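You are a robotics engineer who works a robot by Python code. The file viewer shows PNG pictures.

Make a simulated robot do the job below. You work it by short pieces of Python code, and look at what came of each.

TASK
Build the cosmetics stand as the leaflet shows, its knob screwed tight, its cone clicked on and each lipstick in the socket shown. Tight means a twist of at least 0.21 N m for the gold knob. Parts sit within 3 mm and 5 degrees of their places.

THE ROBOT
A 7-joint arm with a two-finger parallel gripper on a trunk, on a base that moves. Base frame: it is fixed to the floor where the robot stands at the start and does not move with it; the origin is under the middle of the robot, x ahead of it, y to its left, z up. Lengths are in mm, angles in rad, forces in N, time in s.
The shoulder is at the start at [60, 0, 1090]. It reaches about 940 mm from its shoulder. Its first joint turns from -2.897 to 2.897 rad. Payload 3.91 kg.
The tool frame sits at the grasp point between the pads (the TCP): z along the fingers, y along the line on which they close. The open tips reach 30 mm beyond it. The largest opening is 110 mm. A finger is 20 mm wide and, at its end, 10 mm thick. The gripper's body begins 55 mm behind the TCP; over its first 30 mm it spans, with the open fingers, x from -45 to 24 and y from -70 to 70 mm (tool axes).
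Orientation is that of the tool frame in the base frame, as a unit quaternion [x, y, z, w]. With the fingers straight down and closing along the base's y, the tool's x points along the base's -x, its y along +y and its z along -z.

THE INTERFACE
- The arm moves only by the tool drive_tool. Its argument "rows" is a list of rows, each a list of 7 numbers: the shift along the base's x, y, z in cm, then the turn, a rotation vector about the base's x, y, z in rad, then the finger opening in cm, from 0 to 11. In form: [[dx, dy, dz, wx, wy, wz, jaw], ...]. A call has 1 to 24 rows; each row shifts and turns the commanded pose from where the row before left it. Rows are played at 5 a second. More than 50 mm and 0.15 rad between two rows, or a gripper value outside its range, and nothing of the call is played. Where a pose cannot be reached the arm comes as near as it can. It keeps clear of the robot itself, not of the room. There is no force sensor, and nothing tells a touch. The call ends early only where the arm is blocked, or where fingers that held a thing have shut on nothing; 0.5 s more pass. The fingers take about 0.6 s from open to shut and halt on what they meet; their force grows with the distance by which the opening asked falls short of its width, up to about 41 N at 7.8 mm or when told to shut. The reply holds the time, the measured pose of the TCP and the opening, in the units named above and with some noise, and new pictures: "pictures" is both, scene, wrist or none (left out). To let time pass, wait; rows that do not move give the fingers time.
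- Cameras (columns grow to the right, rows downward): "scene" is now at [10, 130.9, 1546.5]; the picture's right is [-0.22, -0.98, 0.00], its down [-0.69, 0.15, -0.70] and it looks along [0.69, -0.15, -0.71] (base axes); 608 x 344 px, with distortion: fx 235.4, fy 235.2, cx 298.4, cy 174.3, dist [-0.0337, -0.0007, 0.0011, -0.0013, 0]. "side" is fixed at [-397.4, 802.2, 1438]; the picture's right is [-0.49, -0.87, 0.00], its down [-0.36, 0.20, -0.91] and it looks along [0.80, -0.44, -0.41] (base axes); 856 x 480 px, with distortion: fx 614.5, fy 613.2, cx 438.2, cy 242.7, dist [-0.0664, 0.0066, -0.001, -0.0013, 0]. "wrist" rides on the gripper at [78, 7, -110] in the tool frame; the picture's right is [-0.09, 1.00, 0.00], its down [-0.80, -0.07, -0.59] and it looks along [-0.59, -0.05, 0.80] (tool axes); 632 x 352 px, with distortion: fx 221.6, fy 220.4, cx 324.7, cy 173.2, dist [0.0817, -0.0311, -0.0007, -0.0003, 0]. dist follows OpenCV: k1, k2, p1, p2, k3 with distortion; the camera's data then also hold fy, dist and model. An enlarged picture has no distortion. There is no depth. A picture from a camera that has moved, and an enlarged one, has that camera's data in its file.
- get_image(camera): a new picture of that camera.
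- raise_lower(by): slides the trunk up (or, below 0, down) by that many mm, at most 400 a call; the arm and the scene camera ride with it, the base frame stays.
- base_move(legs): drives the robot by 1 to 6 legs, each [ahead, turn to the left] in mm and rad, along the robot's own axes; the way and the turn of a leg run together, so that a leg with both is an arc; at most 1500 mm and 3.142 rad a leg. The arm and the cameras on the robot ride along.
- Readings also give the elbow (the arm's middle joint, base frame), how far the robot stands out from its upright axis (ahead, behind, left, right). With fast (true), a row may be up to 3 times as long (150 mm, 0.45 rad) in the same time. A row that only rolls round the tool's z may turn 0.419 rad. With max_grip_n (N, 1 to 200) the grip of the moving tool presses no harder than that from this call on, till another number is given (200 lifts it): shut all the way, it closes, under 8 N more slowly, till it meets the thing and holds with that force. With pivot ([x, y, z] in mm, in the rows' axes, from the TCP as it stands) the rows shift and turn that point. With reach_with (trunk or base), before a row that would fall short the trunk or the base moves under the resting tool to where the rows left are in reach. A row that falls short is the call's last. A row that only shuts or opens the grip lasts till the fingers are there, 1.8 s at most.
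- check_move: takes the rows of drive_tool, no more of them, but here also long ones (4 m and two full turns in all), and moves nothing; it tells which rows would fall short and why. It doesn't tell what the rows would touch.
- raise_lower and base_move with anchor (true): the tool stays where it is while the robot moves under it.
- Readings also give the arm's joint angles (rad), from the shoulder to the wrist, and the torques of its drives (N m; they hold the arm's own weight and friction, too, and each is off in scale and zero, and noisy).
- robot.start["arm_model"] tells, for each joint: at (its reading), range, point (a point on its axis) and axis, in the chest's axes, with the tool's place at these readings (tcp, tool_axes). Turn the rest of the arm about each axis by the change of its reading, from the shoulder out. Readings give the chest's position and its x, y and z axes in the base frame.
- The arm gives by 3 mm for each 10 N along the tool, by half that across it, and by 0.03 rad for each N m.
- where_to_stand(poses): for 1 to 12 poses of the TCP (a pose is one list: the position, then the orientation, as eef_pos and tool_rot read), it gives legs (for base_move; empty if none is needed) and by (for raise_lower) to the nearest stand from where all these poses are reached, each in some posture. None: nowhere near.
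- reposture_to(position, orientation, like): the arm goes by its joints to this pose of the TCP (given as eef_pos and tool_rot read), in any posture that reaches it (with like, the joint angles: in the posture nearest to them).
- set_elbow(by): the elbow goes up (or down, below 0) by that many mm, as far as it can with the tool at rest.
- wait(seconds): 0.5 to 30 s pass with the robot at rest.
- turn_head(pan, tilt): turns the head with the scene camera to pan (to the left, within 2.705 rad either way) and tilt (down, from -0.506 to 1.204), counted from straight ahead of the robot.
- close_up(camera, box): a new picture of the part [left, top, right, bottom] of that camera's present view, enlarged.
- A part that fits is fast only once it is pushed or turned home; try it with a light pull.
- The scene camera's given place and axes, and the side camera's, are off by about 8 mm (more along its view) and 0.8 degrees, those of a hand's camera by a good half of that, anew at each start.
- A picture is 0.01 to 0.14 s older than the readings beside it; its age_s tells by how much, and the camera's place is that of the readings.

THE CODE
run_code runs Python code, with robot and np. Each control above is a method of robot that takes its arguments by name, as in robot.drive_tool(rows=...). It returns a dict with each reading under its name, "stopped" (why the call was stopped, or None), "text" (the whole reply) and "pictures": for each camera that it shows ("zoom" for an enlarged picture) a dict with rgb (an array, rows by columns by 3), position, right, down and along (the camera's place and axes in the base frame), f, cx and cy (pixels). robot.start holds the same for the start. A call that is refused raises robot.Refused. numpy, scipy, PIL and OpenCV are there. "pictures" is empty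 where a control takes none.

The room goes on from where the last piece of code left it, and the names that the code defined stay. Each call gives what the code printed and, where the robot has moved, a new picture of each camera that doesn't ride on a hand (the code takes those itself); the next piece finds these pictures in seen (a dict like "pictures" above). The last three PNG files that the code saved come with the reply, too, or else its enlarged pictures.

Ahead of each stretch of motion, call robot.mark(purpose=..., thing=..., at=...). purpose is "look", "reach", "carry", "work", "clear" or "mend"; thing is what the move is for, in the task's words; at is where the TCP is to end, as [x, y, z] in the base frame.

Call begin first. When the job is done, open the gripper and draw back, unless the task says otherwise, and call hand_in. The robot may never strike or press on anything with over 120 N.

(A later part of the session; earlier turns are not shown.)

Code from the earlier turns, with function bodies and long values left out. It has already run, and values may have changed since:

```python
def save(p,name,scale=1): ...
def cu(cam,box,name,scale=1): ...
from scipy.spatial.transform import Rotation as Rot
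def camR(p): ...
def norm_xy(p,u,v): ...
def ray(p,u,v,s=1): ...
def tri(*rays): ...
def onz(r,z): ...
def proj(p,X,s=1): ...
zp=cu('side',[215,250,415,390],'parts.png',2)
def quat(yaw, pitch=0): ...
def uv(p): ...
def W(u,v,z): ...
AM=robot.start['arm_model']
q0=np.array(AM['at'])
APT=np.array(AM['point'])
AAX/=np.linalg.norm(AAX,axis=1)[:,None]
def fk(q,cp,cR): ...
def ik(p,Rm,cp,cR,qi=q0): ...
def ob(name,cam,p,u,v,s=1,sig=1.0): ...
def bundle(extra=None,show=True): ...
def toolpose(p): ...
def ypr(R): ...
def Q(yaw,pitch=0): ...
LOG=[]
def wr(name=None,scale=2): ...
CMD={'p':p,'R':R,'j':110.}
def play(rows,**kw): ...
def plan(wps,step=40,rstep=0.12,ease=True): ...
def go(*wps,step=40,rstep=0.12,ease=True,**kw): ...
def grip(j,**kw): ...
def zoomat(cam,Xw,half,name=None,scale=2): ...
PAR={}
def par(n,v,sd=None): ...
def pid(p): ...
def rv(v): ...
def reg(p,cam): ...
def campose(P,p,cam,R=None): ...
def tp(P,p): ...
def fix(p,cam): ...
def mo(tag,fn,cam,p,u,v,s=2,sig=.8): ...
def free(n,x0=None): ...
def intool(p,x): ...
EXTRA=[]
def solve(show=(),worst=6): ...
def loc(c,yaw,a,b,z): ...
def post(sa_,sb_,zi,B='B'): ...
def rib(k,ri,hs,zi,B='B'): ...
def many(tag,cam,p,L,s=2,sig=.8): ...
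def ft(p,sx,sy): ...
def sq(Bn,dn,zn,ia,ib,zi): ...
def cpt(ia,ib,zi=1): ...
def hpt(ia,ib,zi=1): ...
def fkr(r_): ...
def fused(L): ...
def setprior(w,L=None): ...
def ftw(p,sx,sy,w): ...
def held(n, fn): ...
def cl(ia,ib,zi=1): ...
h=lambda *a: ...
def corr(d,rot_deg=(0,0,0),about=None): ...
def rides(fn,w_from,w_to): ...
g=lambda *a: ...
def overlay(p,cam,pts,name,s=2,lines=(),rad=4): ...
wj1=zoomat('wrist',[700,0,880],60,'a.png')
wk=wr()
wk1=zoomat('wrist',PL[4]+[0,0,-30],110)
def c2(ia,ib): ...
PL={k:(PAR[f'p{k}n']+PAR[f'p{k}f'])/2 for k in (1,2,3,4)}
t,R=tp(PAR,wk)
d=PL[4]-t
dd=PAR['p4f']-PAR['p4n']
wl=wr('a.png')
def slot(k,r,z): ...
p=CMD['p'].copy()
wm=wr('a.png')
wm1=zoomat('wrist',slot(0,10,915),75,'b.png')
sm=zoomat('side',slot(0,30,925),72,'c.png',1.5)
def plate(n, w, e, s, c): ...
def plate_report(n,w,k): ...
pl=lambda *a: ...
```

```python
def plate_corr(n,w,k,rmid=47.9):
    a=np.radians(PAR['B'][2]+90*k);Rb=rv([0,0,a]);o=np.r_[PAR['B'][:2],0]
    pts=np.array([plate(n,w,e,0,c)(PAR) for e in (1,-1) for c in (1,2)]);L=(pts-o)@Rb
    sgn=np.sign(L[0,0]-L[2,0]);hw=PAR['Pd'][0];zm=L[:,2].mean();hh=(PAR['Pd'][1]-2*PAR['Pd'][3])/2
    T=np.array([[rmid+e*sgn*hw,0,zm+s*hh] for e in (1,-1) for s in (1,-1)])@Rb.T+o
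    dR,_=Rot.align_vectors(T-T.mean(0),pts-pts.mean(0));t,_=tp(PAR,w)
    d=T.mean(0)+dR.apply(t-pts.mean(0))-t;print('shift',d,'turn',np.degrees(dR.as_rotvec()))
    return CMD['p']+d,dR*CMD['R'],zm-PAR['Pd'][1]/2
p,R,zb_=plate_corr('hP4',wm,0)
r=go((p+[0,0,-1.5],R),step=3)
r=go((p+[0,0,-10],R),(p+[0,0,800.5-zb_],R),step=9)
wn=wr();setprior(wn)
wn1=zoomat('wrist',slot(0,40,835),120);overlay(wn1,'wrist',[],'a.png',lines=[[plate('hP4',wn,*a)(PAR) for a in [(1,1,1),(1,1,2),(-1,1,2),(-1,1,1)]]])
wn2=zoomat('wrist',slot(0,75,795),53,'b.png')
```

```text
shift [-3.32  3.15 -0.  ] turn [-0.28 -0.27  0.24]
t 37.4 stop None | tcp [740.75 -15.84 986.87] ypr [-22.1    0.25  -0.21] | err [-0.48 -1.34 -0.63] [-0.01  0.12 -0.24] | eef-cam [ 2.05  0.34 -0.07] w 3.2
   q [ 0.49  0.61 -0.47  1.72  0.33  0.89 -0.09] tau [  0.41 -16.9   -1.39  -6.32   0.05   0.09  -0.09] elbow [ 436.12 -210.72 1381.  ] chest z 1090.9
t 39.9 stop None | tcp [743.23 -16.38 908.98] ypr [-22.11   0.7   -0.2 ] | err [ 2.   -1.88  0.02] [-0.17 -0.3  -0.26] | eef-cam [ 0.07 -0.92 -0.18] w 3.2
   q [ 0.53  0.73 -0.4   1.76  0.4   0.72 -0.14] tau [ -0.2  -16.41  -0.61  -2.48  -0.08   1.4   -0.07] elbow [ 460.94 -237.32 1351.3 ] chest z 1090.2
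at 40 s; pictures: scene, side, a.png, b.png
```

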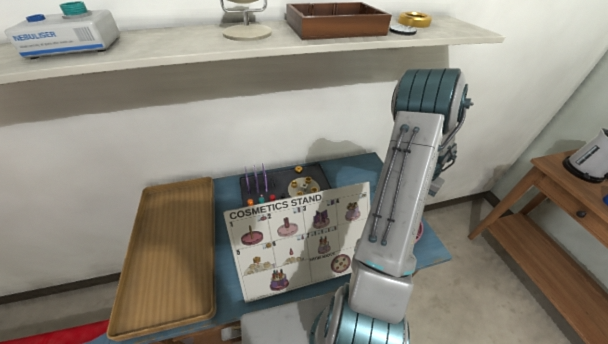

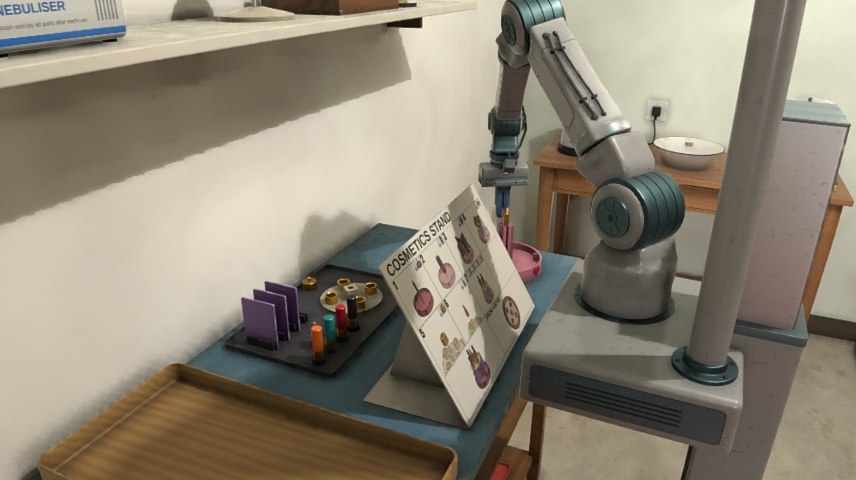

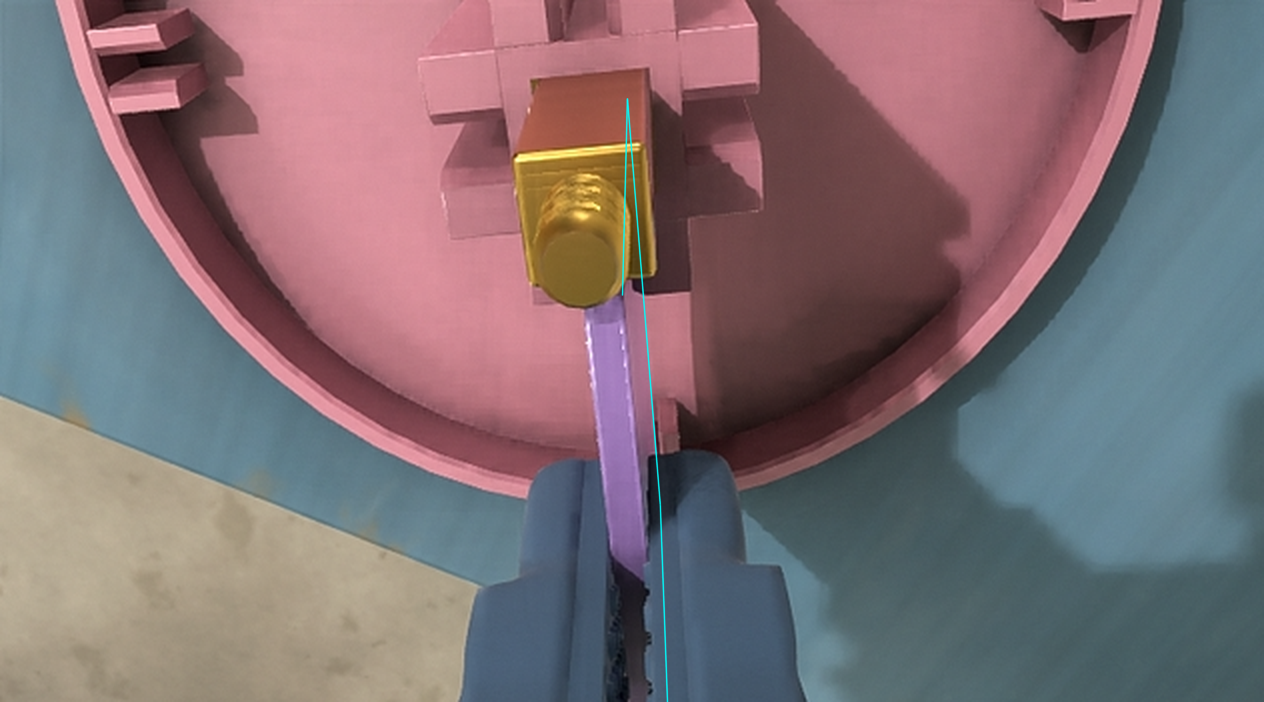

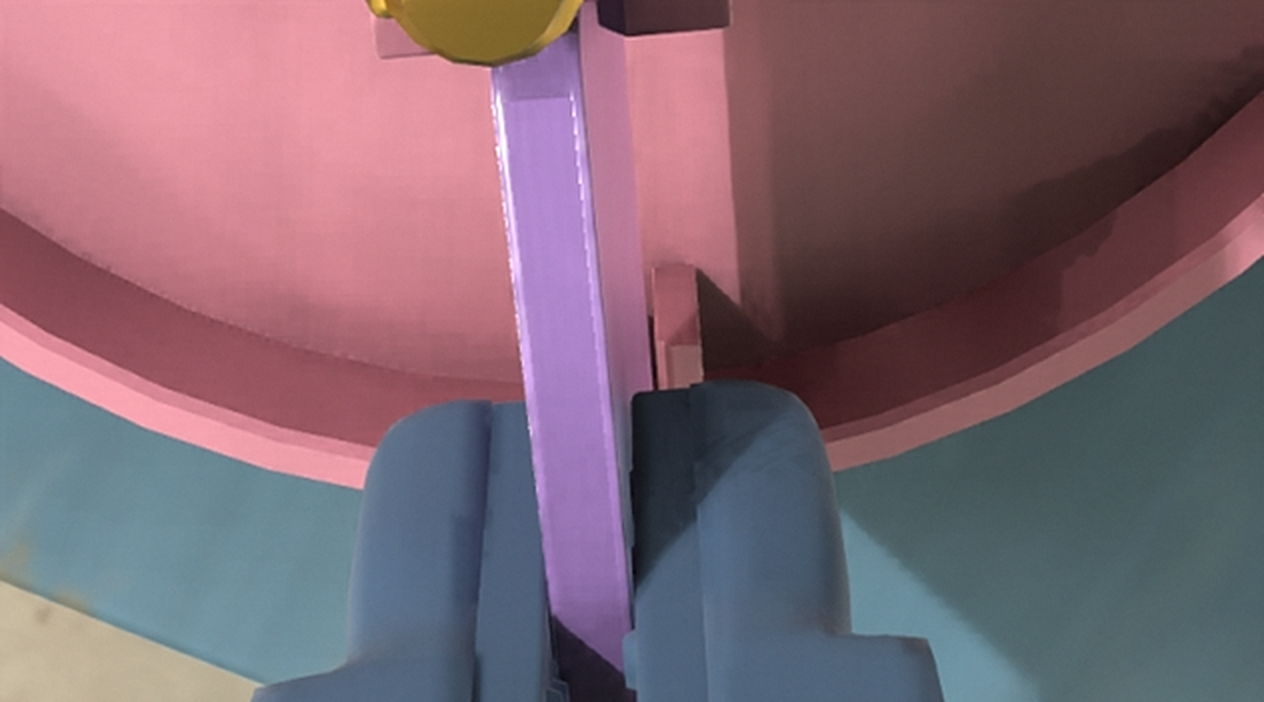

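```python
def jac(r_):
    q=np.array(r_['joint angles']);cR=np.array(r_['chest axes']).T;R=cR.copy();t=np.array(r_['chest position'],float);ax=[];pt=[];Rs=[]
    for i in range(7):
        pt.append(R@APT[i]+t);ax.append(R@AAX[i]);Ri=rv(AAX[i]*(q[i]-q0[i]));t=R@(APT[i]-Ri@APT[i])+t;R=R@Ri
    x=R@np.array(AM['tcp'])+t;return np.array(ax),np.array(pt)/1e3,x/1e3
def gfeat(r_):
    ax,pt,x=jac(r_);g=np.array([0,0,9.81]);F=np.zeros((7,3))
    for j,(P_,n) in enumerate([(pt[3],3),(pt[5],5),(x,7)]):
        for i in range(n): F[i,j]=ax[i]@np.cross(P_-pt[i],g)
    return F
for i,L in enumerate(LOG):
    r_=L[0];x,_=fkr(r_);print(i,r_['time'],'eef',np.array(r_['eef_pos'])-L[3]['p'],'cam',L[1]-L[3]['p'],'fk',x-L[3]['p'],r_['chest position'],np.round(np.degrees(np.arctan2(r_['chest axes'][0][1],r_['chest axes'][0][0])),3))
FREE=[0,1,2,3,4,6,7,8,10,11,12,13,15,16]
def fitg():
    global GC
    A=np.array([gfeat(LOG[i][0]) for i in FREE]);T=np.array([LOG[i][0]['joint torques'] for i in FREE])
    m=np.linalg.lstsq(np.c_[A[:,:,:2].reshape(-1,2),np.tile(np.eye(7),(len(FREE),1))],T.ravel(),rcond=None)[0];GC=m
    print('masses',m,'res',(T-A[:,:,:2]@m[:2]-m[2:]).std(0))
fitg()
def force(r_,below=0.):
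    ax,pt,x=jac(r_);x=x-[0,0,below/1e3];d=np.array(r_['joint torques'])-gfeat(r_)[:,:2]@GC[:2]-GC[2:];J=np.cross(ax,x-pt);w=1/np.array([.5,.5,.35,.3,.08,.1,.1])
    return np.linalg.lstsq(J*w[:,None],-d*w,rcond=None)[0]
print([ (i,force(LOG[i][0],50)) for i in (9,14,17)])
sn=zoomat('side',slot(0,0,860),90);overlay(sn,'side',[post(0,0,3)(PAR),post(-1,1,2)(PAR),post(-1,-1,2)(PAR),rib(3,1,-3,1)(PAR),rib(3,1,-3,0)(PAR)],'c.png',1.5)
overlay(wn1,'wrist',[post(0,0,3)(PAR),post(-1,1,2)(PAR),post(-1,-1,2)(PAR),rib(3,1,3,1)(PAR),rib(3,1,-3,0)(PAR),c2(-2,3)(PAR),c2(-2,-3)(PAR)],'a.png');
```

```text
0 7.8 eef [-0.1  0.3 -0.5] cam [-0.38  1.26 -1.77] fk [-0.3   0.46 -1.33] [180.3, 57.7, 1090.4] 35.698
1 9.1 eef [1.9 0.9 0.1] cam [ 1.7  -0.2   0.49] fk [2.02 0.25 0.53] [180.6, 57.7, 1090.4] 35.69
2 11.9 eef [-0.91 -1.09 -0.1 ] cam [-0.03 -0.85  0.4 ] fk [-0.67 -1.71 -0.72] [180.5, 57.9, 1090.4] 35.698
3 13.2 eef [ 2.9 -0.2 -1.5] cam [ 1.15 -1.45 -0.89] fk [ 0.68 -0.93 -2.46] [179.6, 58.2, 1090.1] 35.698
4 14.0 eef [ 0.5 -1.   0.7] cam [ 1.11 -1.64 -0.14] fk [ 0.57 -0.9   0.02] [179.8, 58.0, 1090.1] 35.685
5 15.3 eef [ 0.3 -0.7  0.3] cam [ 0.95 -1.25 -0.51] fk [ 0.24 -1.11 -1.13] [179.8, 58.1, 1090.1] 35.69
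6 19.2 eef [ 2.7  0.1 -0.5] cam [ 1.01  1.12 -0.16] fk [ 1.94  0.75 -0.75] [180.0, 58.0, 1089.6] 35.69
7 20.4 eef [ 3.23  0.07 -0.7 ] cam [1.54 1.11 0.51] fk [ 1.19  0.53 -1.04] [179.9, 58.0, 1089.6] 35.69
8 21.5 eef [ 1.03 -0.28 -0.1 ] cam [0.73 0.99 0.39] fk [ 0.88  0.1  -0.94] [179.9, 57.9, 1089.6] 35.69
9 24.2 eef [ 1.63 -1.48  1.5 ] cam [1.5  0.38 1.84] fk [ 0.22 -0.81 -0.89] [179.8, 57.9, 1089.7] 35.69
10 24.8 eef [ 0.13 -0.78 -2.3 ] cam [-1.07  1.3  -1.44] fk [-0.36 -0.36 -1.41] [180.8, 57.5, 1091.0] 35.69
11 26.1 eef [-0.17 -0.58  1.2 ] cam [-0.93  0.1  -0.98] fk [-0.72 -1.05 -0.06] [181.0, 57.5, 1091.0] 35.69
12 29.9 eef [ 0.87 -2.7  -2.4 ] cam [ 0.18 -2.15 -1.75] fk [ 1.69 -4.52 -1.76] [180.7, 57.6, 1091.2] 35.69
13 30.7 eef [-0.06 -1.68 -1.91] cam [-0.09 -1.99 -1.32] fk [ 0.82 -2.96 -0.23] [180.7, 57.7, 1091.2] 35.69
14 32.4 eef [ 0.04 -1.38 -1.61] cam [ 0.2  -0.31 -0.82] fk [ 0.32 -1.81 -1.01] [180.7, 57.9, 1091.2] 35.718
15 36.6 eef [ 2.85 -3.15 -0.9 ] cam [ 3.45 -1.84 -1.26] fk [ 3.22 -2.41 -1.26] [181.0, 57.6, 1090.9] 35.69
16 37.4 eef [ 1.57 -1.   -0.7 ] cam [-0.48 -1.34 -0.63] fk [ 1.45 -1.15 -1.23] [180.8, 57.5, 1090.9] 35.698
17 39.9 eef [ 2.07 -2.8  -0.16] cam [ 2.   -1.88  0.02] fk [ 1.5  -2.22 -0.4 ] [180.8, 57.1, 1090.2] 35.69
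masses [ 3.1   1.86  0.19 -0.81  0.75 -1.09  0.05 -0.03 -0.11] res [0.51 0.28 0.17 0.21 0.03 0.09 0.03]
[(9, array([3.38, 0.04, 6.1 ])), (14, array([-1.7 ,  1.83,  0.67])), (17, array([ 5.26, -2.  ,  1.5 ]))]
at 40 s; pictures: c.png, a.png
```

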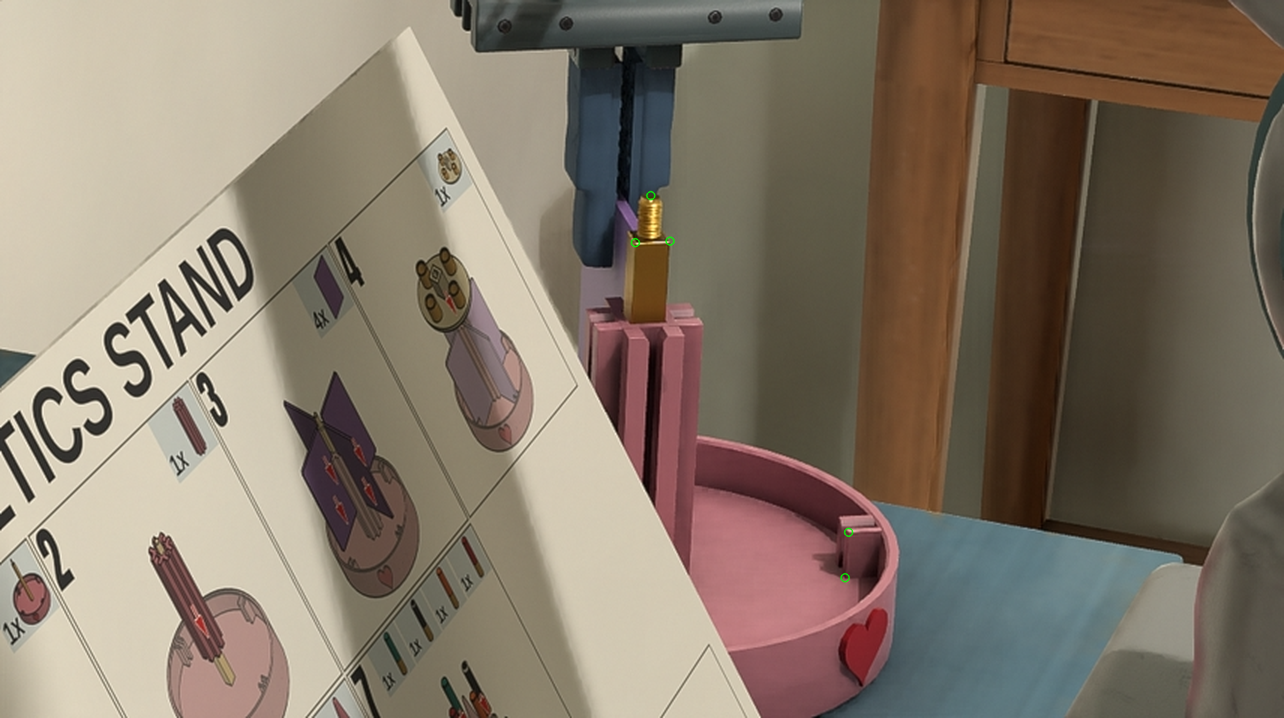

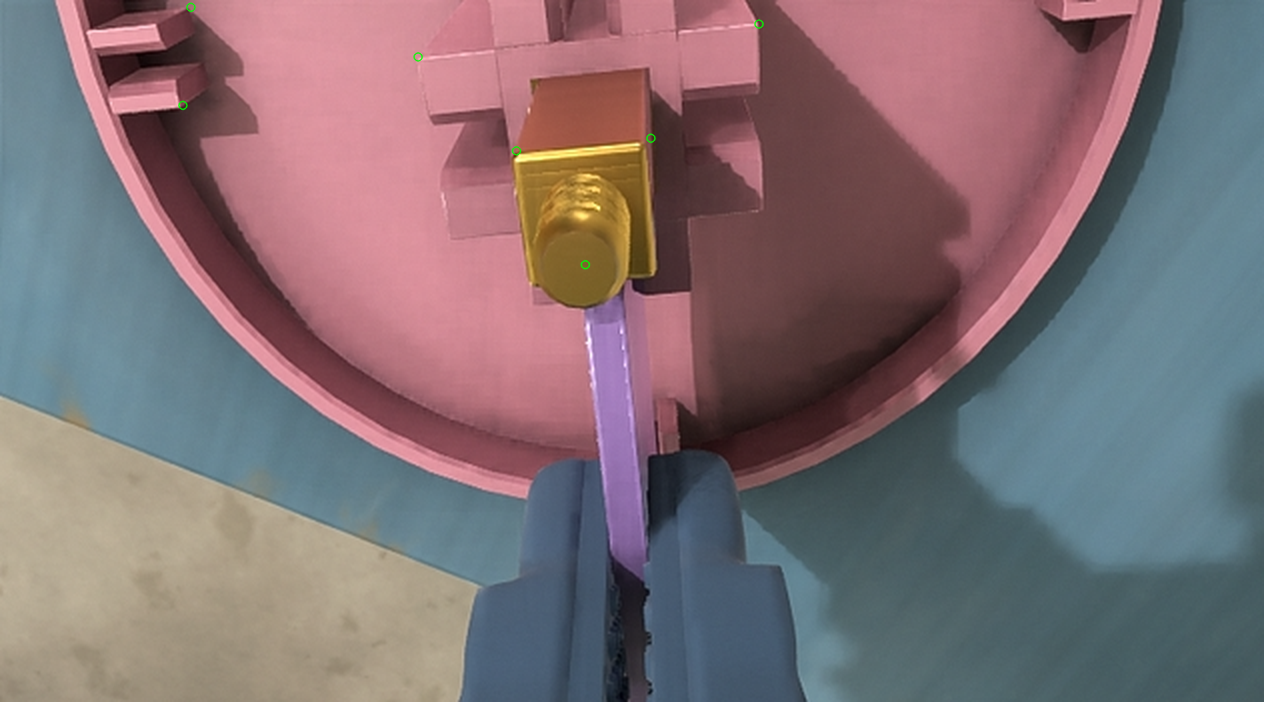

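```python
many('wn1_','wrist',wn1,[(post(-1,-1,2),513,155),(post(-1,1,2),651,141),(post(0,0,3),581,267),(c2(-2,-3),417,59),(c2(-2,3),758,24),(c2(2,3),764,210),(c2(2,-3),450,239),(rib(3,1,3,1),183,107),(rib(3,1,-3,0),189,8)])
solve((),3);plate_report('hP4',wn,0)
zb_=np.mean([plate('hP4',wn,e,0,2)(PAR)[2] for e in (1,-1)])-2
er=slot(0,1,0)-slot(0,0,0)
p=CMD['p']+er*1.0
r=go((p+[0,0,-3],None),(p+[0,0,PAR['Bz'][0]-zb_-0.8],None),step=5)
print(force(r,50))
wo=wr();setprior(wo);wo1=zoomat('wrist',slot(0,40,835),120,'a.png');so=zoomat('side',slot(0,0,860),72,'c.png',1.5)
```

```text
rms 0.9163729144048807 [('wfR_0', 'wrist', 3.2), ('wfR_2', 'wrist', 2.7), ('wc2_6', 'wrist', 2.5)]
edge 1 top [  9.16   0.3  900.28]
edge 1 bot [ 10.03  -0.02 803.53]
edge -1 top [ 84.07  -0.04 900.96]
edge -1 bot [ 84.94  -0.35 804.2 ]
column off [-0.21 -0.21  0.  ] core 9.488437309465093 wall 86.48372551379 floor 777.0590562557948 coltop [876.65]
t 41.6 stop None | tcp [742.11 -15.73 883.84] ypr [-22.07   0.3   -0.26] | err [-0.04 -0.86  0.49] [-0.07  0.09 -0.22] | eef-cam [ 0.99  0.33 -0.74] w 3.2
   q [ 0.55  0.78 -0.38  1.76  0.41  0.68 -0.15] tau [ -1.42 -17.2   -0.37  -4.     0.28   0.8    0.01] elbow [ 470.34 -250.71 1338.4 ] chest z 1090.3
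[ 2.01 -2.64  1.56]
at 42 s; pictures: scene, side, a.png, c.png
```

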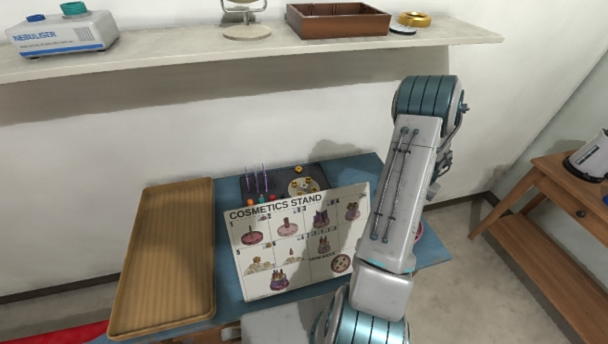

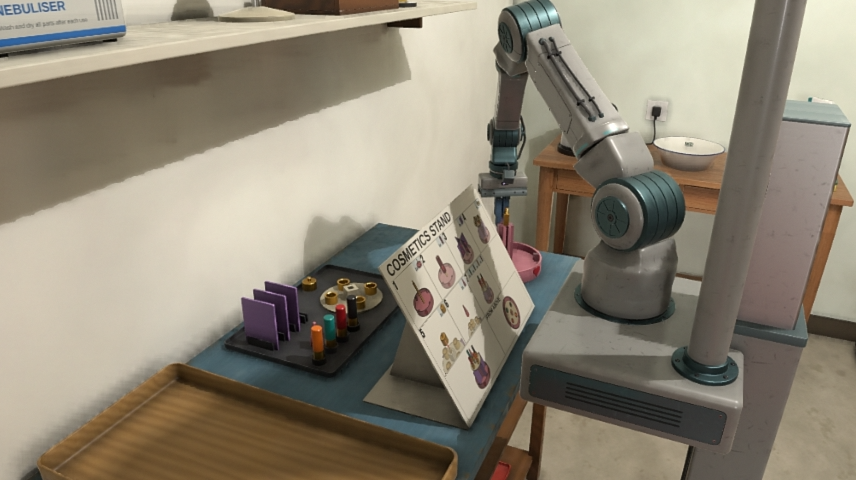

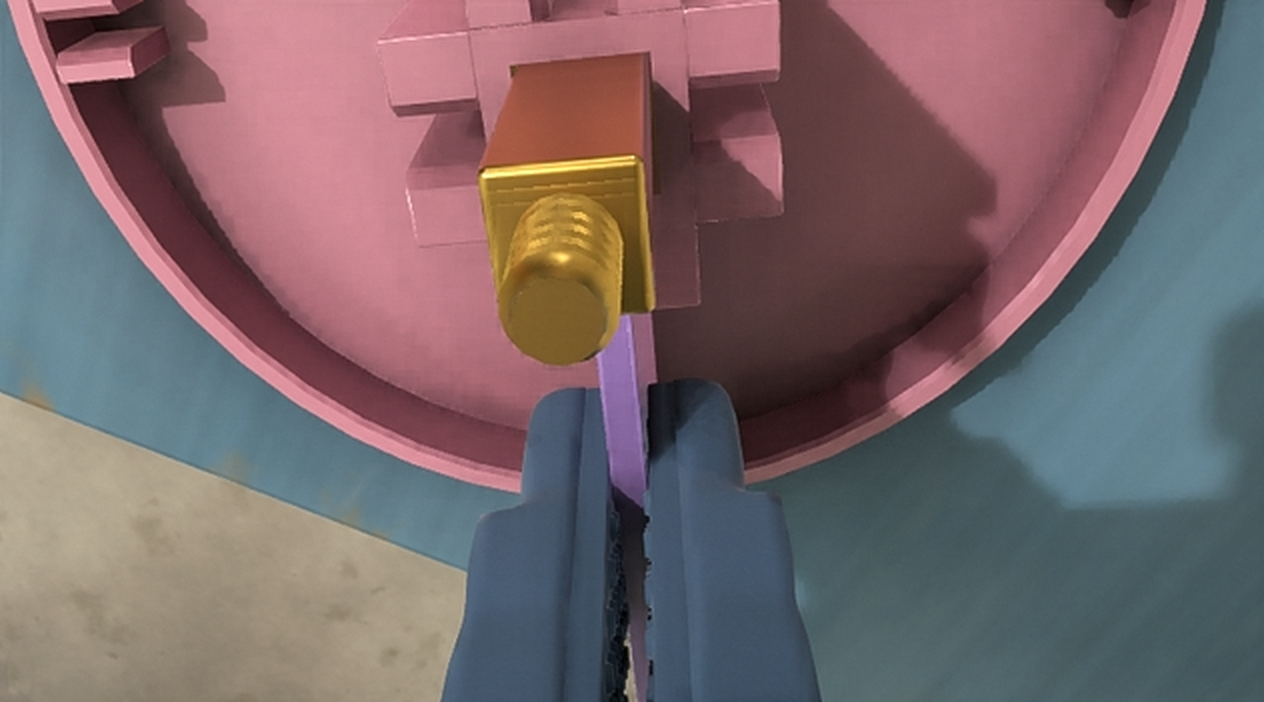

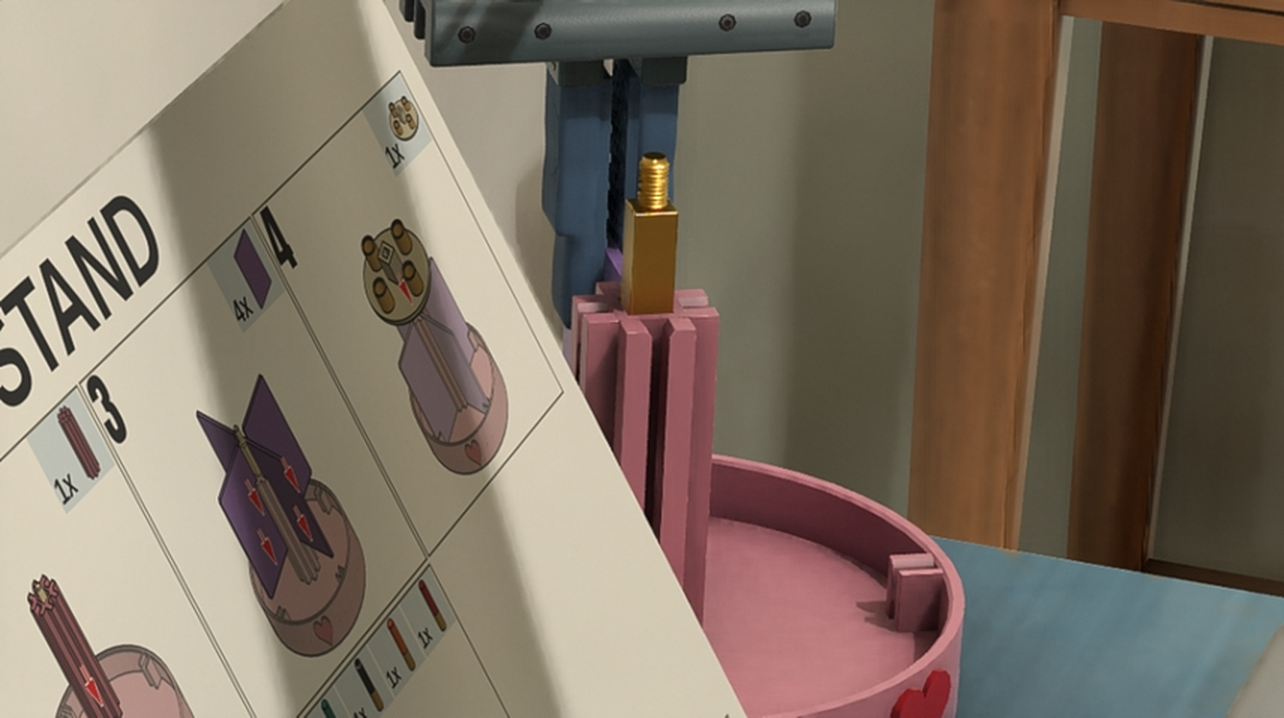

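```python
robot.mark(purpose='clear',thing='purple divider',at=[float(a) for a in slot(0,48,945)])
r=grip(22)
p=CMD['p'].copy()
r=go((p+[0,0,62],None),step=30)
wp=wr();setprior(wp);wp1=zoomat('wrist',slot(0,45,860),100);overlay(wp1,'wrist',[slot(0,12,877),slot(0,83,877)],'a.png')
robot.mark(purpose='reach',thing='purple divider',at=[float(a) for a in PL[3]+[0,0,6]])
r=go((W(620,-445,975),Q(-12)),(W(730,-315,985),Q(12)),(W(850,-70,945),Q(35)),(np.r_[PL[3][:2],903]+[-1,3,0],Q(37.9,.2)))
wq=wr();setprior(wq)
wq1=zoomat('wrist',PL[3]+[0,0,-30],110);overlay(wq1,'wrist',[PAR[f'p{k}{e}'] for k in (1,2,3) for e in 'nf'],'b.png')
sq_=zoomat('scene',slot(0,10,830),51,'c.png',2)
t,R=tp(PAR,wq);d=PL[3]-t;print(t,d,R.T@d)
```

```text
t 42.5 stop None | tcp [741.85 -15.99 881.05] ypr [-22.1    0.3   -0.33] | err [-0.31 -1.12 -2.3 ] [-0.14  0.12 -0.24] | eef-cam [1.25 0.19 1.65] w 21.7
   q [ 0.55  0.78 -0.38  1.76  0.41  0.68 -0.15] tau [ -0.07 -18.99  -1.21  -4.74   0.07  -0.07  -0.13] elbow [ 469.9  -246.78 1336.7 ] chest z 1090.2
t 43.8 stop None | tcp [740.87 -13.88 944.67] ypr [-22.04   0.24  -0.33] | err [-1.28  0.99 -0.68] [-0.12  0.17 -0.19] | eef-cam [ 1.73 -0.72 -0.27] w 21.7
   q [ 0.5   0.68 -0.45  1.75  0.38  0.8  -0.12] tau [  0.56 -17.39  -1.3   -6.18   0.05  -0.08  -0.12] elbow [ 456.65 -224.43 1364.8 ] chest z 1090.4
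t 47.5 stop None | tcp [684.41 554.28 901.18] ypr [37.83 -0.02  0.  ] | err [-1.61  1.64 -1.82] [-0.13  0.17 -0.07] | eef-cam [ 1.59 -0.98  0.22] w 21.7
   q [-0.26  0.98 -0.16  1.19  0.16  0.99  0.04] tau [  0.72 -22.74  -0.11  -6.58   0.14  -0.11  -0.14] elbow [ 565.99  -12.29 1268.5 ] chest z 1089.2
[685.14 553.89 901.24] [  1.89  -4.25 -38.4 ] [ 1.1  -4.51 38.4 ]
at 48 s; pictures: scene, side, a.png, b.png, c.png
```

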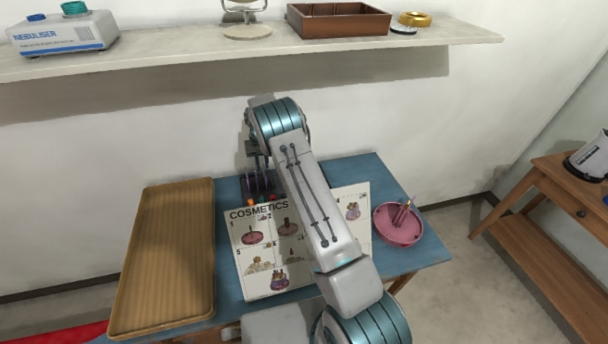

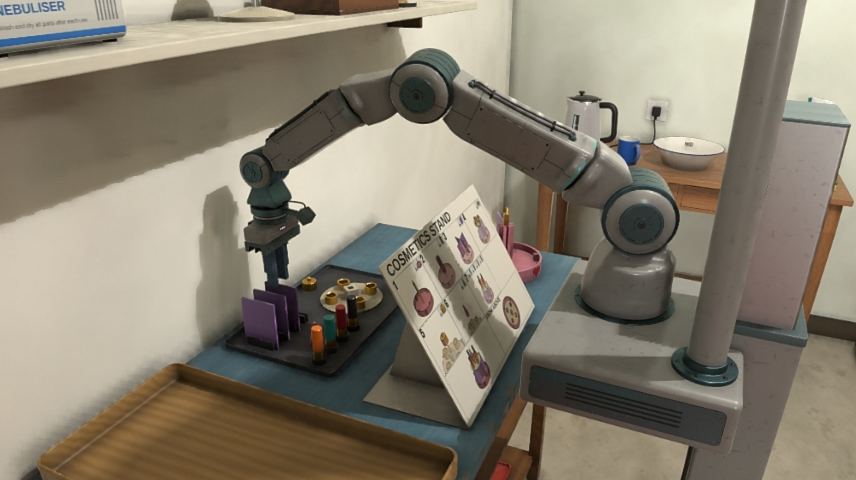

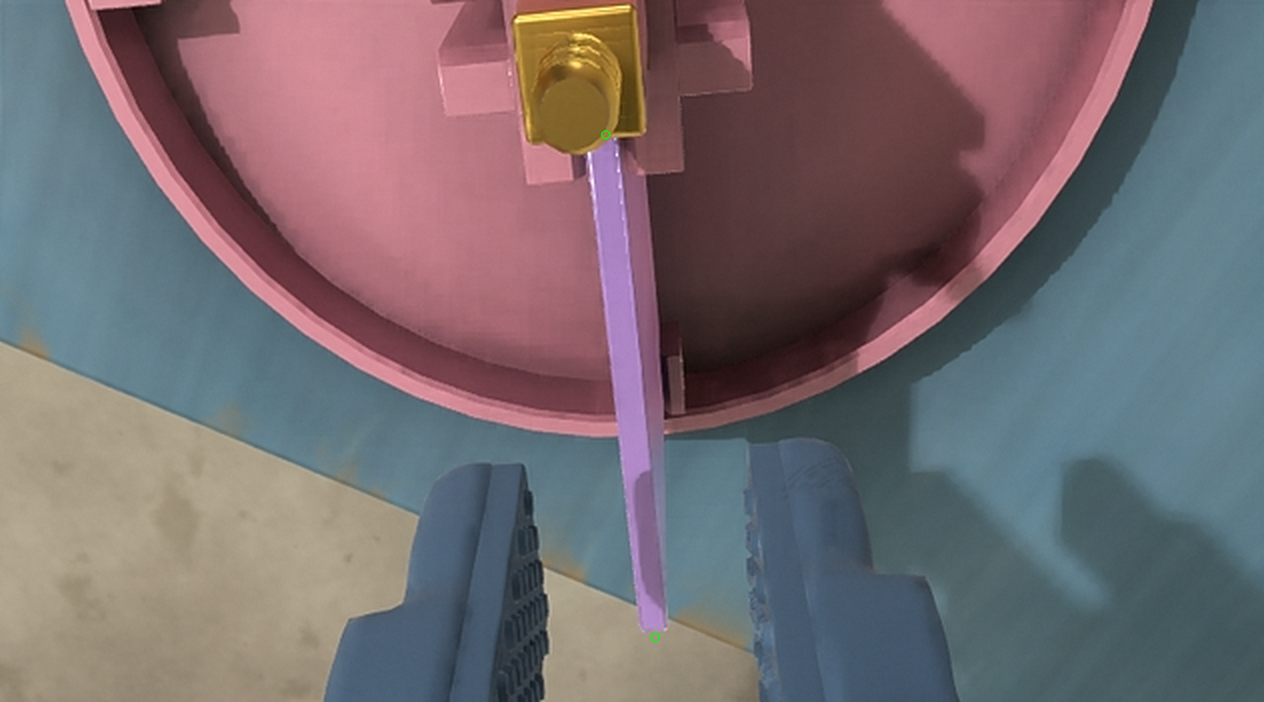

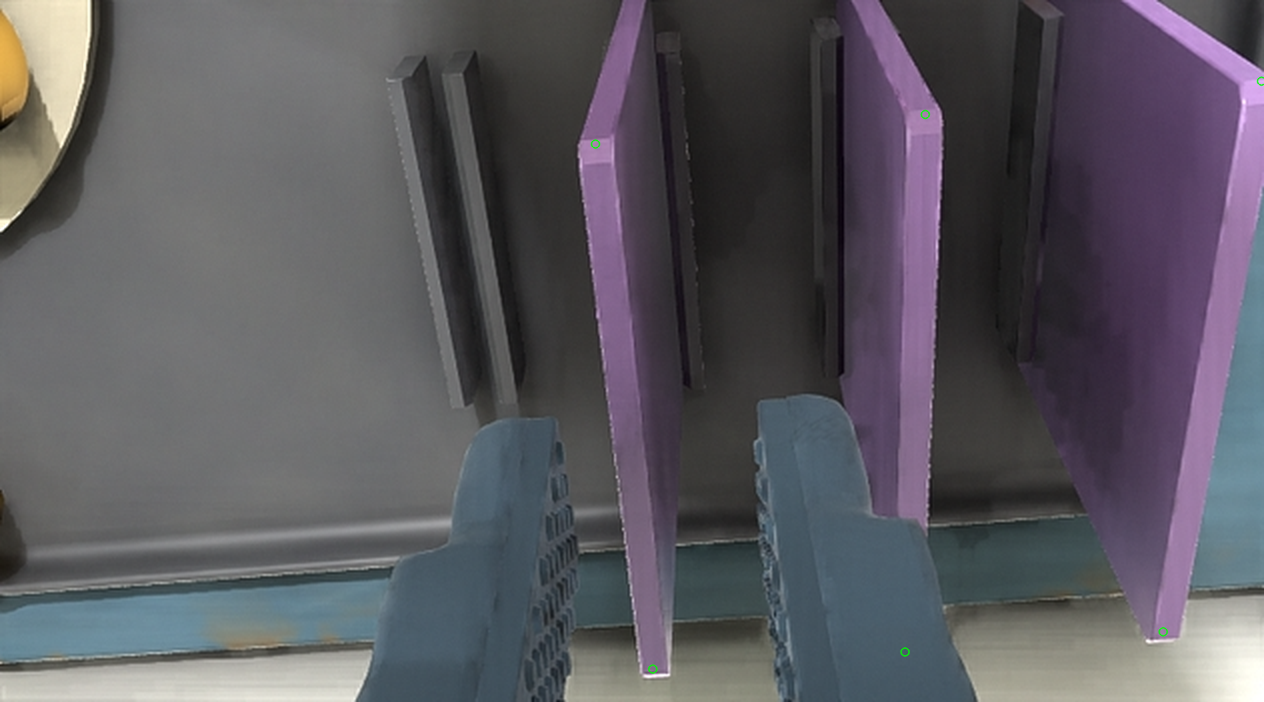

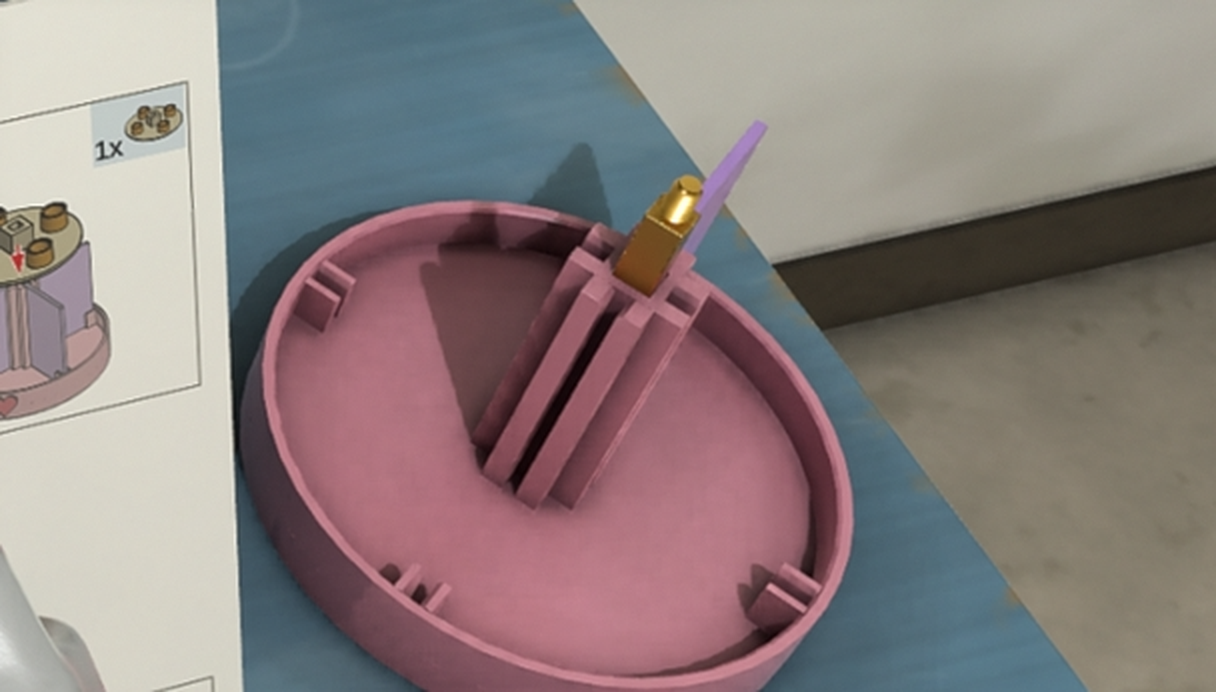

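```python
many('wq1_','wrist',wq1,[(free('p3n'),596,152),(free('p2n'),923,121),(free('p3f'),656,676),(free('p1f'),1162,640)],sig=1)
many('sq_','scene',sq_,[(post(0,0,3),690,184),(rib(3,1,-3,0),749,613),(rib(1,1,3,0),321,331)],sig=1)
solve(('B',),3)
PL={k:(PAR[f'p{k}n']+PAR[f'p{k}f'])/2 for k in (1,2,3,4)}
def aim(target,w,gain=.5):
    t,_=tp(PAR,w);return np.array(target)-gain*(t-CMD['p'])
r=go((aim(PL[3]+[0,0,6.5],wq),Q(37.9,.2),22),step=20)
r=grip(0,max_grip_n=20);print(force(r,15))
assert 2<r['gripper_width']<5
wr_=wr();setprior(wr_);t,R=tp(PAR,wr_);print('plate in tool',R.T@(PL[3]+[0,0,1]-t))
robot.mark(purpose='carry',thing='purple divider',at=[float(a) for a in slot(1,48,883)])
p=CMD['p'].copy()
r=go((p+[0,0,30],None),(W(865,-30,955),Q(40)),(W(790,-230,1005),Q(52)),(W(660,-375,1012),Q(64)),(slot(1,56,1000),Q(68)),(slot(1,48.5,989),Q(68)))
ws=wr('a.png');setprior(ws)
ws1=zoomat('wrist',slot(1,10,915),75,'b.png')
ss=zoomat('side',slot(1,30,925),72,'c.png',1.5)
```

```text
B [700.15   0.44 -22.03] sd [0.28 0.22 0.07]
Bz [777.13 794.52 905.46 919.62] sd [1.1  1.07 0.99 1.  ]
Bd [ 5.9  74.62 86.49  6.3   2.52] sd [0.03 0.14 0.16 0.04 0.1 ]
rms 0.9189627339914295 [('wfR_0', 'wrist', 3.2), ('wfR_2', 'wrist', 2.6), ('wc2_6', 'wrist', 2.5)]
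t 48.5 stop None | tcp [687.28 549.53 869.27] ypr [37.78  0.13  0.09] | err [-0.48  0.11 -1.41] [ 0.03  0.11 -0.12] | eef-cam [ 0.52 -1.53  0.43] w 21.7
   q [-0.24  1.03 -0.15  1.2   0.17  0.93  0.02] tau [ -0.38 -22.94  -0.28  -6.36   0.    -0.06  -0.07] elbow [ 576.5   -11.47 1253.1 ] chest z 1089.2
t 50.0 stop None | tcp [686.65 548.84 869.85] ypr [37.87  0.09  0.59] | err [-1.1  -0.57 -0.83] [ 0.4   0.45 -0.02] | eef-cam [ 0.85 -0.54 -0.05] w 2.9
   q [-0.24  1.03 -0.15  1.2   0.17  0.93  0.02] tau [  2.53 -22.65  -0.96  -6.45  -0.31   0.03  -0.08] elbow [ 577.96  -11.23 1253.8 ] chest z 1089.2
[-1.26  1.78  0.09]
plate in tool [-0.44  0.71  5.14]
t 53.9 stop None | tcp [720.57  47.14 988.6 ] ypr [68.   -0.22  0.03] | err [ 2.22  1.74 -0.4 ] [-0.19  0.11 -0.  ] | eef-cam [-0.17 -2.14 -0.2 ] w 2.9
   q [ 0.62  0.5  -0.13  1.83  0.07  0.81 -1.35] tau [ -0.22 -15.91  -0.42  -6.3   -0.07   0.    -0.08] elbow [ 402.89 -205.06 1405.6 ] chest z 1089.0
at 54 s; pictures: scene, side, a.png, b.png, c.png
```

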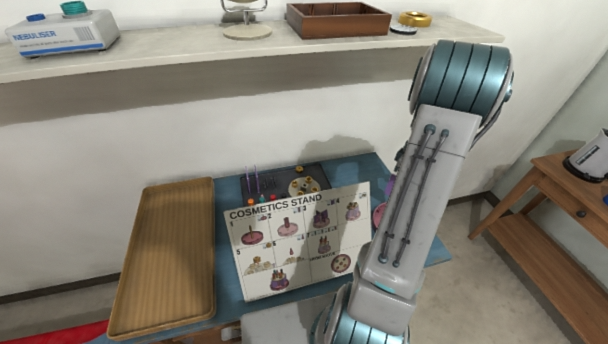

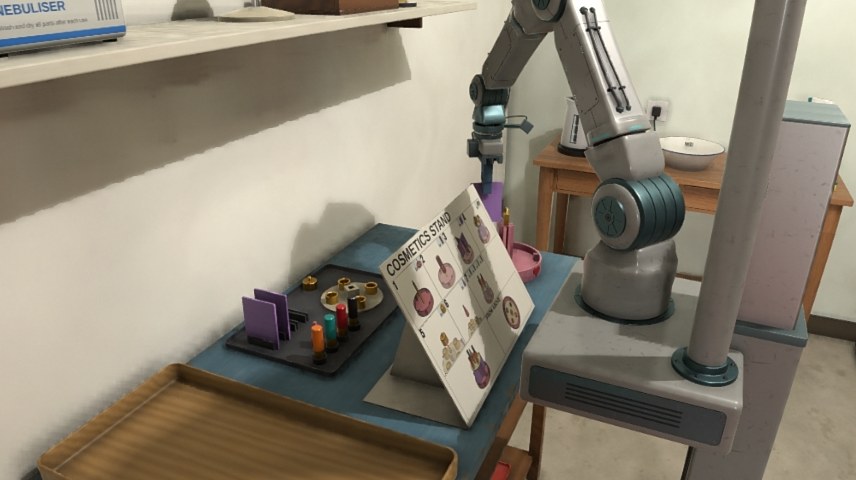

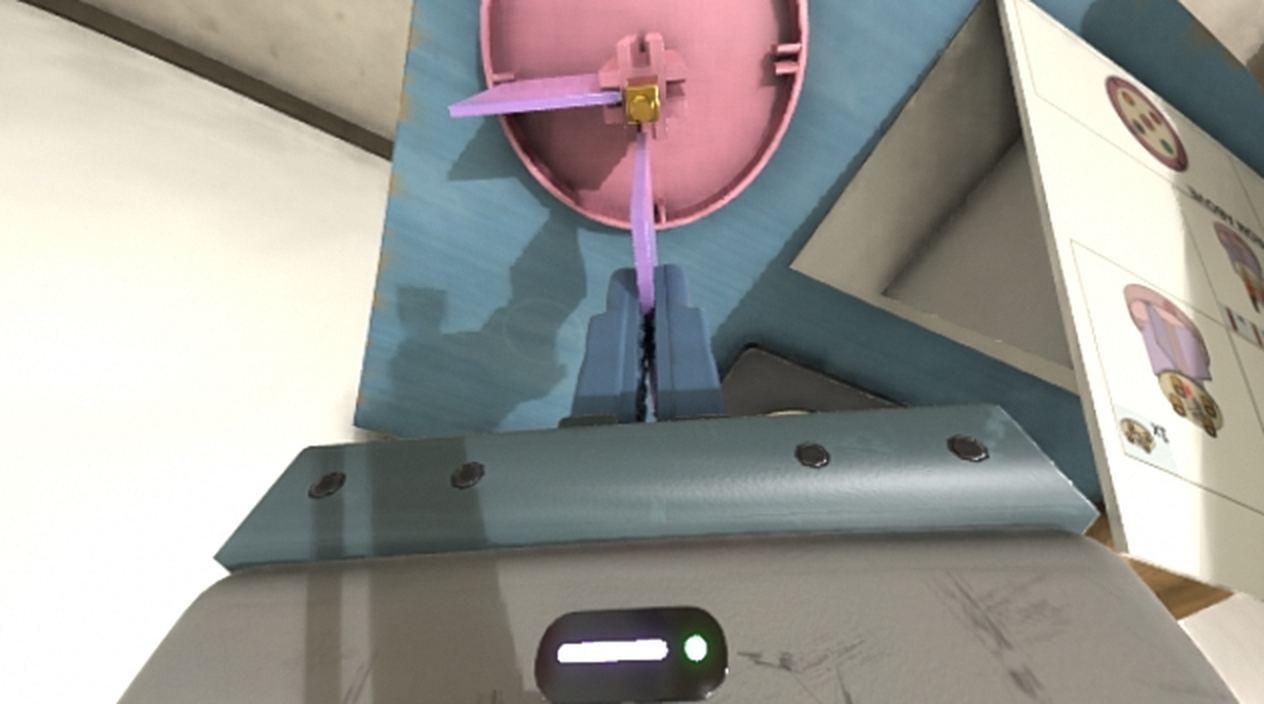

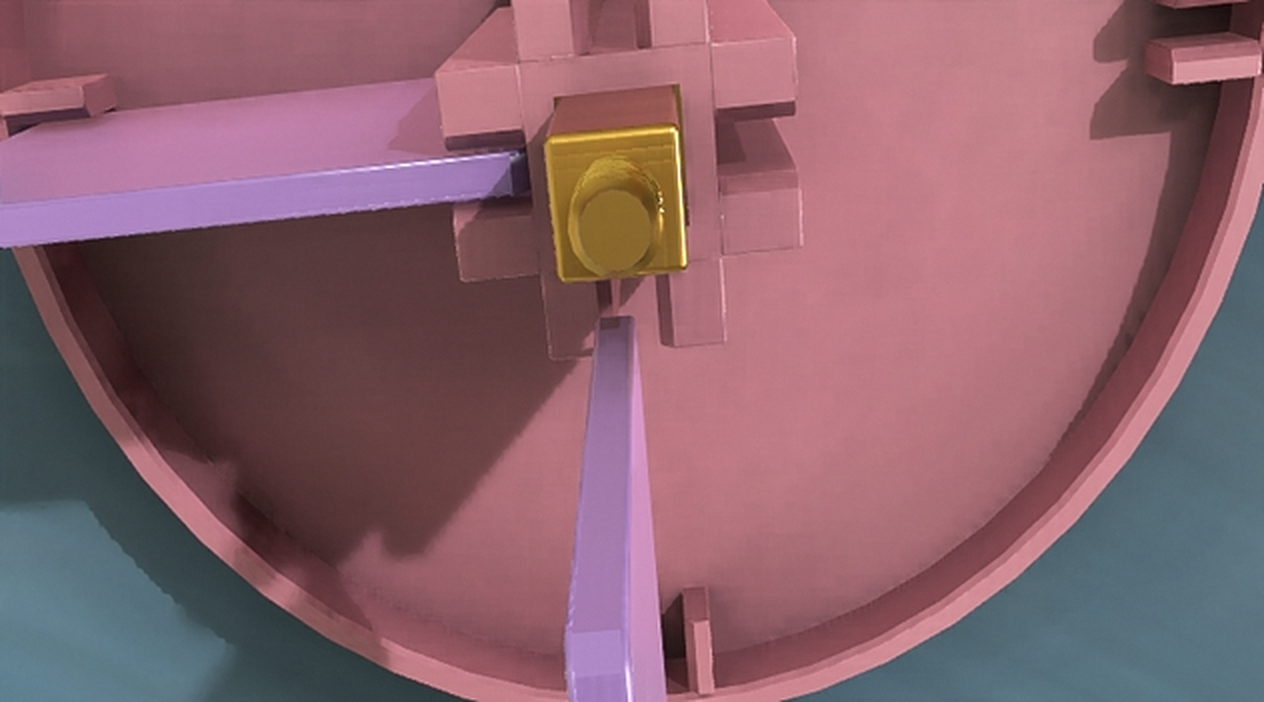

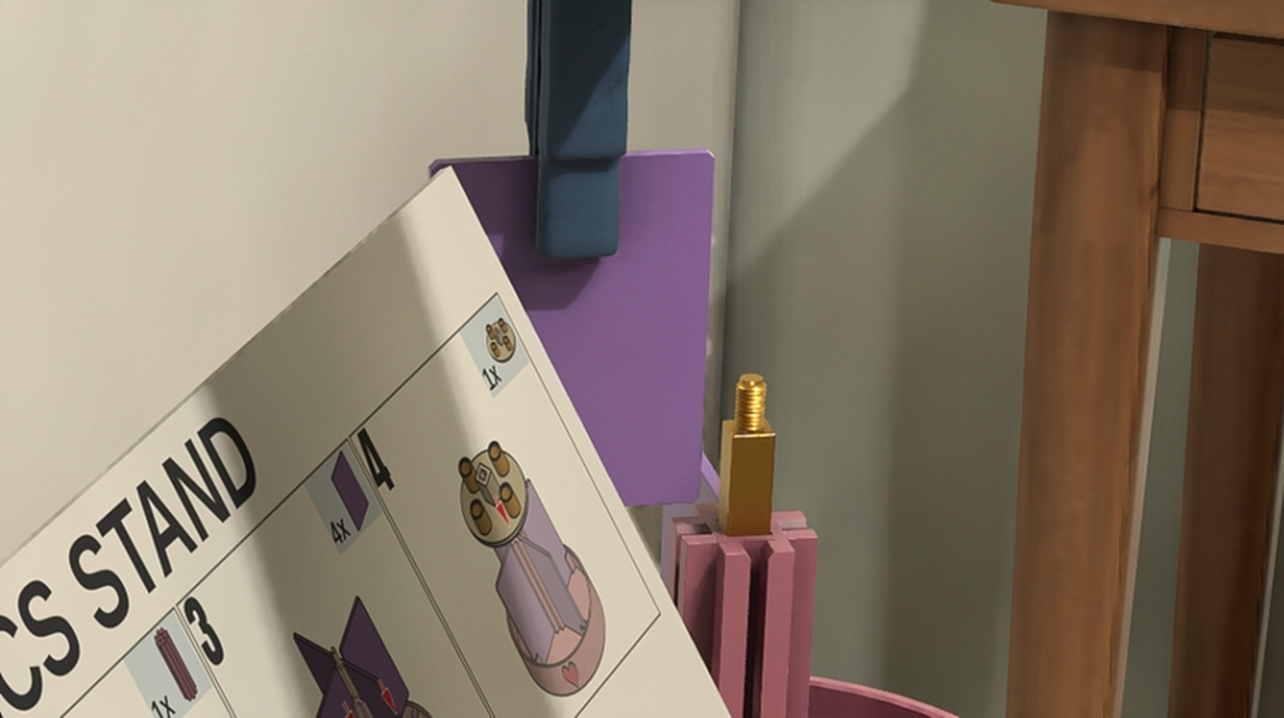

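```python
par('C3',PAR['C2']);c3=lambda ia,ib:sq('C3','Cd','C2z',ia,ib,0)
par('hP3',[0,0,5.5,0,0,0],[2,.4,1,.3,.5,.3]);pl=lambda *a:plate('hP3',ws,*a)
many('ws1_','wrist',ws1,[(pl(1,-1,2),600,318),(pl(1,1,2),635,316),(pl(1,-1,1),568,632),(pl(1,1,1),626,629),(pl(1,0,0),597,673),(post(1,-1,2),543,136),(post(-1,-1,2),680,123),(post(-1,1,2),689,271),(post(1,1,2),558,283),(post(0,0,3),616,228),(c3(3,-2),435,73),(c3(-3,-2),795,36),(c3(-3,2),803,246),(c3(3,2),460,282),(c3(2,3),550,359),(c3(-2,3),725,343),(rib(2,1,-3,1),1172,84),(rib(1,1,3,0),706,587)])
many('ss_','side',ss,[(pl(1,1,1),715,157),(pl(1,1,2),699,494),(pl(-1,1,1),429,169),(post(0,0,3),752,377),(post(-1,1,2),732,435),(post(-1,-1,2),776,433)],1.5)
solve(('cal_w','B','C3','Pd','hP3'),6);plate_report('hP3',ws,1)
p,R,zb_=plate_corr('hP3',ws,1)
print('track err',tp(PAR,ws)[0]-CMD['p'])
zp2=cu('side',[215,250,415,390],'parts.png',1)
im=np.array(zp2['rgb']).copy();im[...,1]=zp['rgb'][...,1];save({'rgb':im},'a.png',1.5)
```

```text
cal_wrist [-0.68  0.65  3.08  0.46  0.1  -0.06] sd [0.14 0.48 0.68 0.05 0.05 0.05]
B [700.16   0.44 -22.03] sd [0.24 0.2  0.07]
Bz [776.99 794.37 905.35 919.46] sd [0.93 0.89 0.79 0.79]
Bd [ 5.91 74.62 86.49  6.3   2.52] sd [0.02 0.13 0.16 0.04 0.1 ]
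Pd [37.63 99.64  1.76  2.  ] sd [0.14 0.42 0.04 0.07]
C3 [700.01   0.47 -21.94] sd [0.26 0.22 0.22]
hP3 [-0.51  0.03  4.78 -0.1  -0.03  0.11] sd [0.26 0.19 0.77 0.08 0.09 0.26]
rms 0.9261445543382287 [('wfR_0', 'wrist', 3.2), ('wfR_2', 'wrist', 2.6), ('wc2_6', 'wrist', 2.5), ('knob', 'wrist', 2.4), ('wk1_4', 'wrist', 2.4), ('tc', 'wrist', 2.4)]
edge 1 top [ 13.06  -1.66 981.72]
edge 1 bot [ 12.65  -1.46 886.07]
edge -1 top [ 88.31  -1.73 981.4 ]
edge -1 bot [ 87.9   -1.53 885.75]
column off [-0.21  0.21  0.  ] core 9.491166438215448 wall 86.48961419632518 floor 776.992392302415 coltop [876.47]
shift [-2.64 -1.97 -0.  ] turn [ 0.18 -0.2   0.05]
track err [ 2.24  0.93 -0.66]
at 54 s; pictures: parts.png, a.png
```

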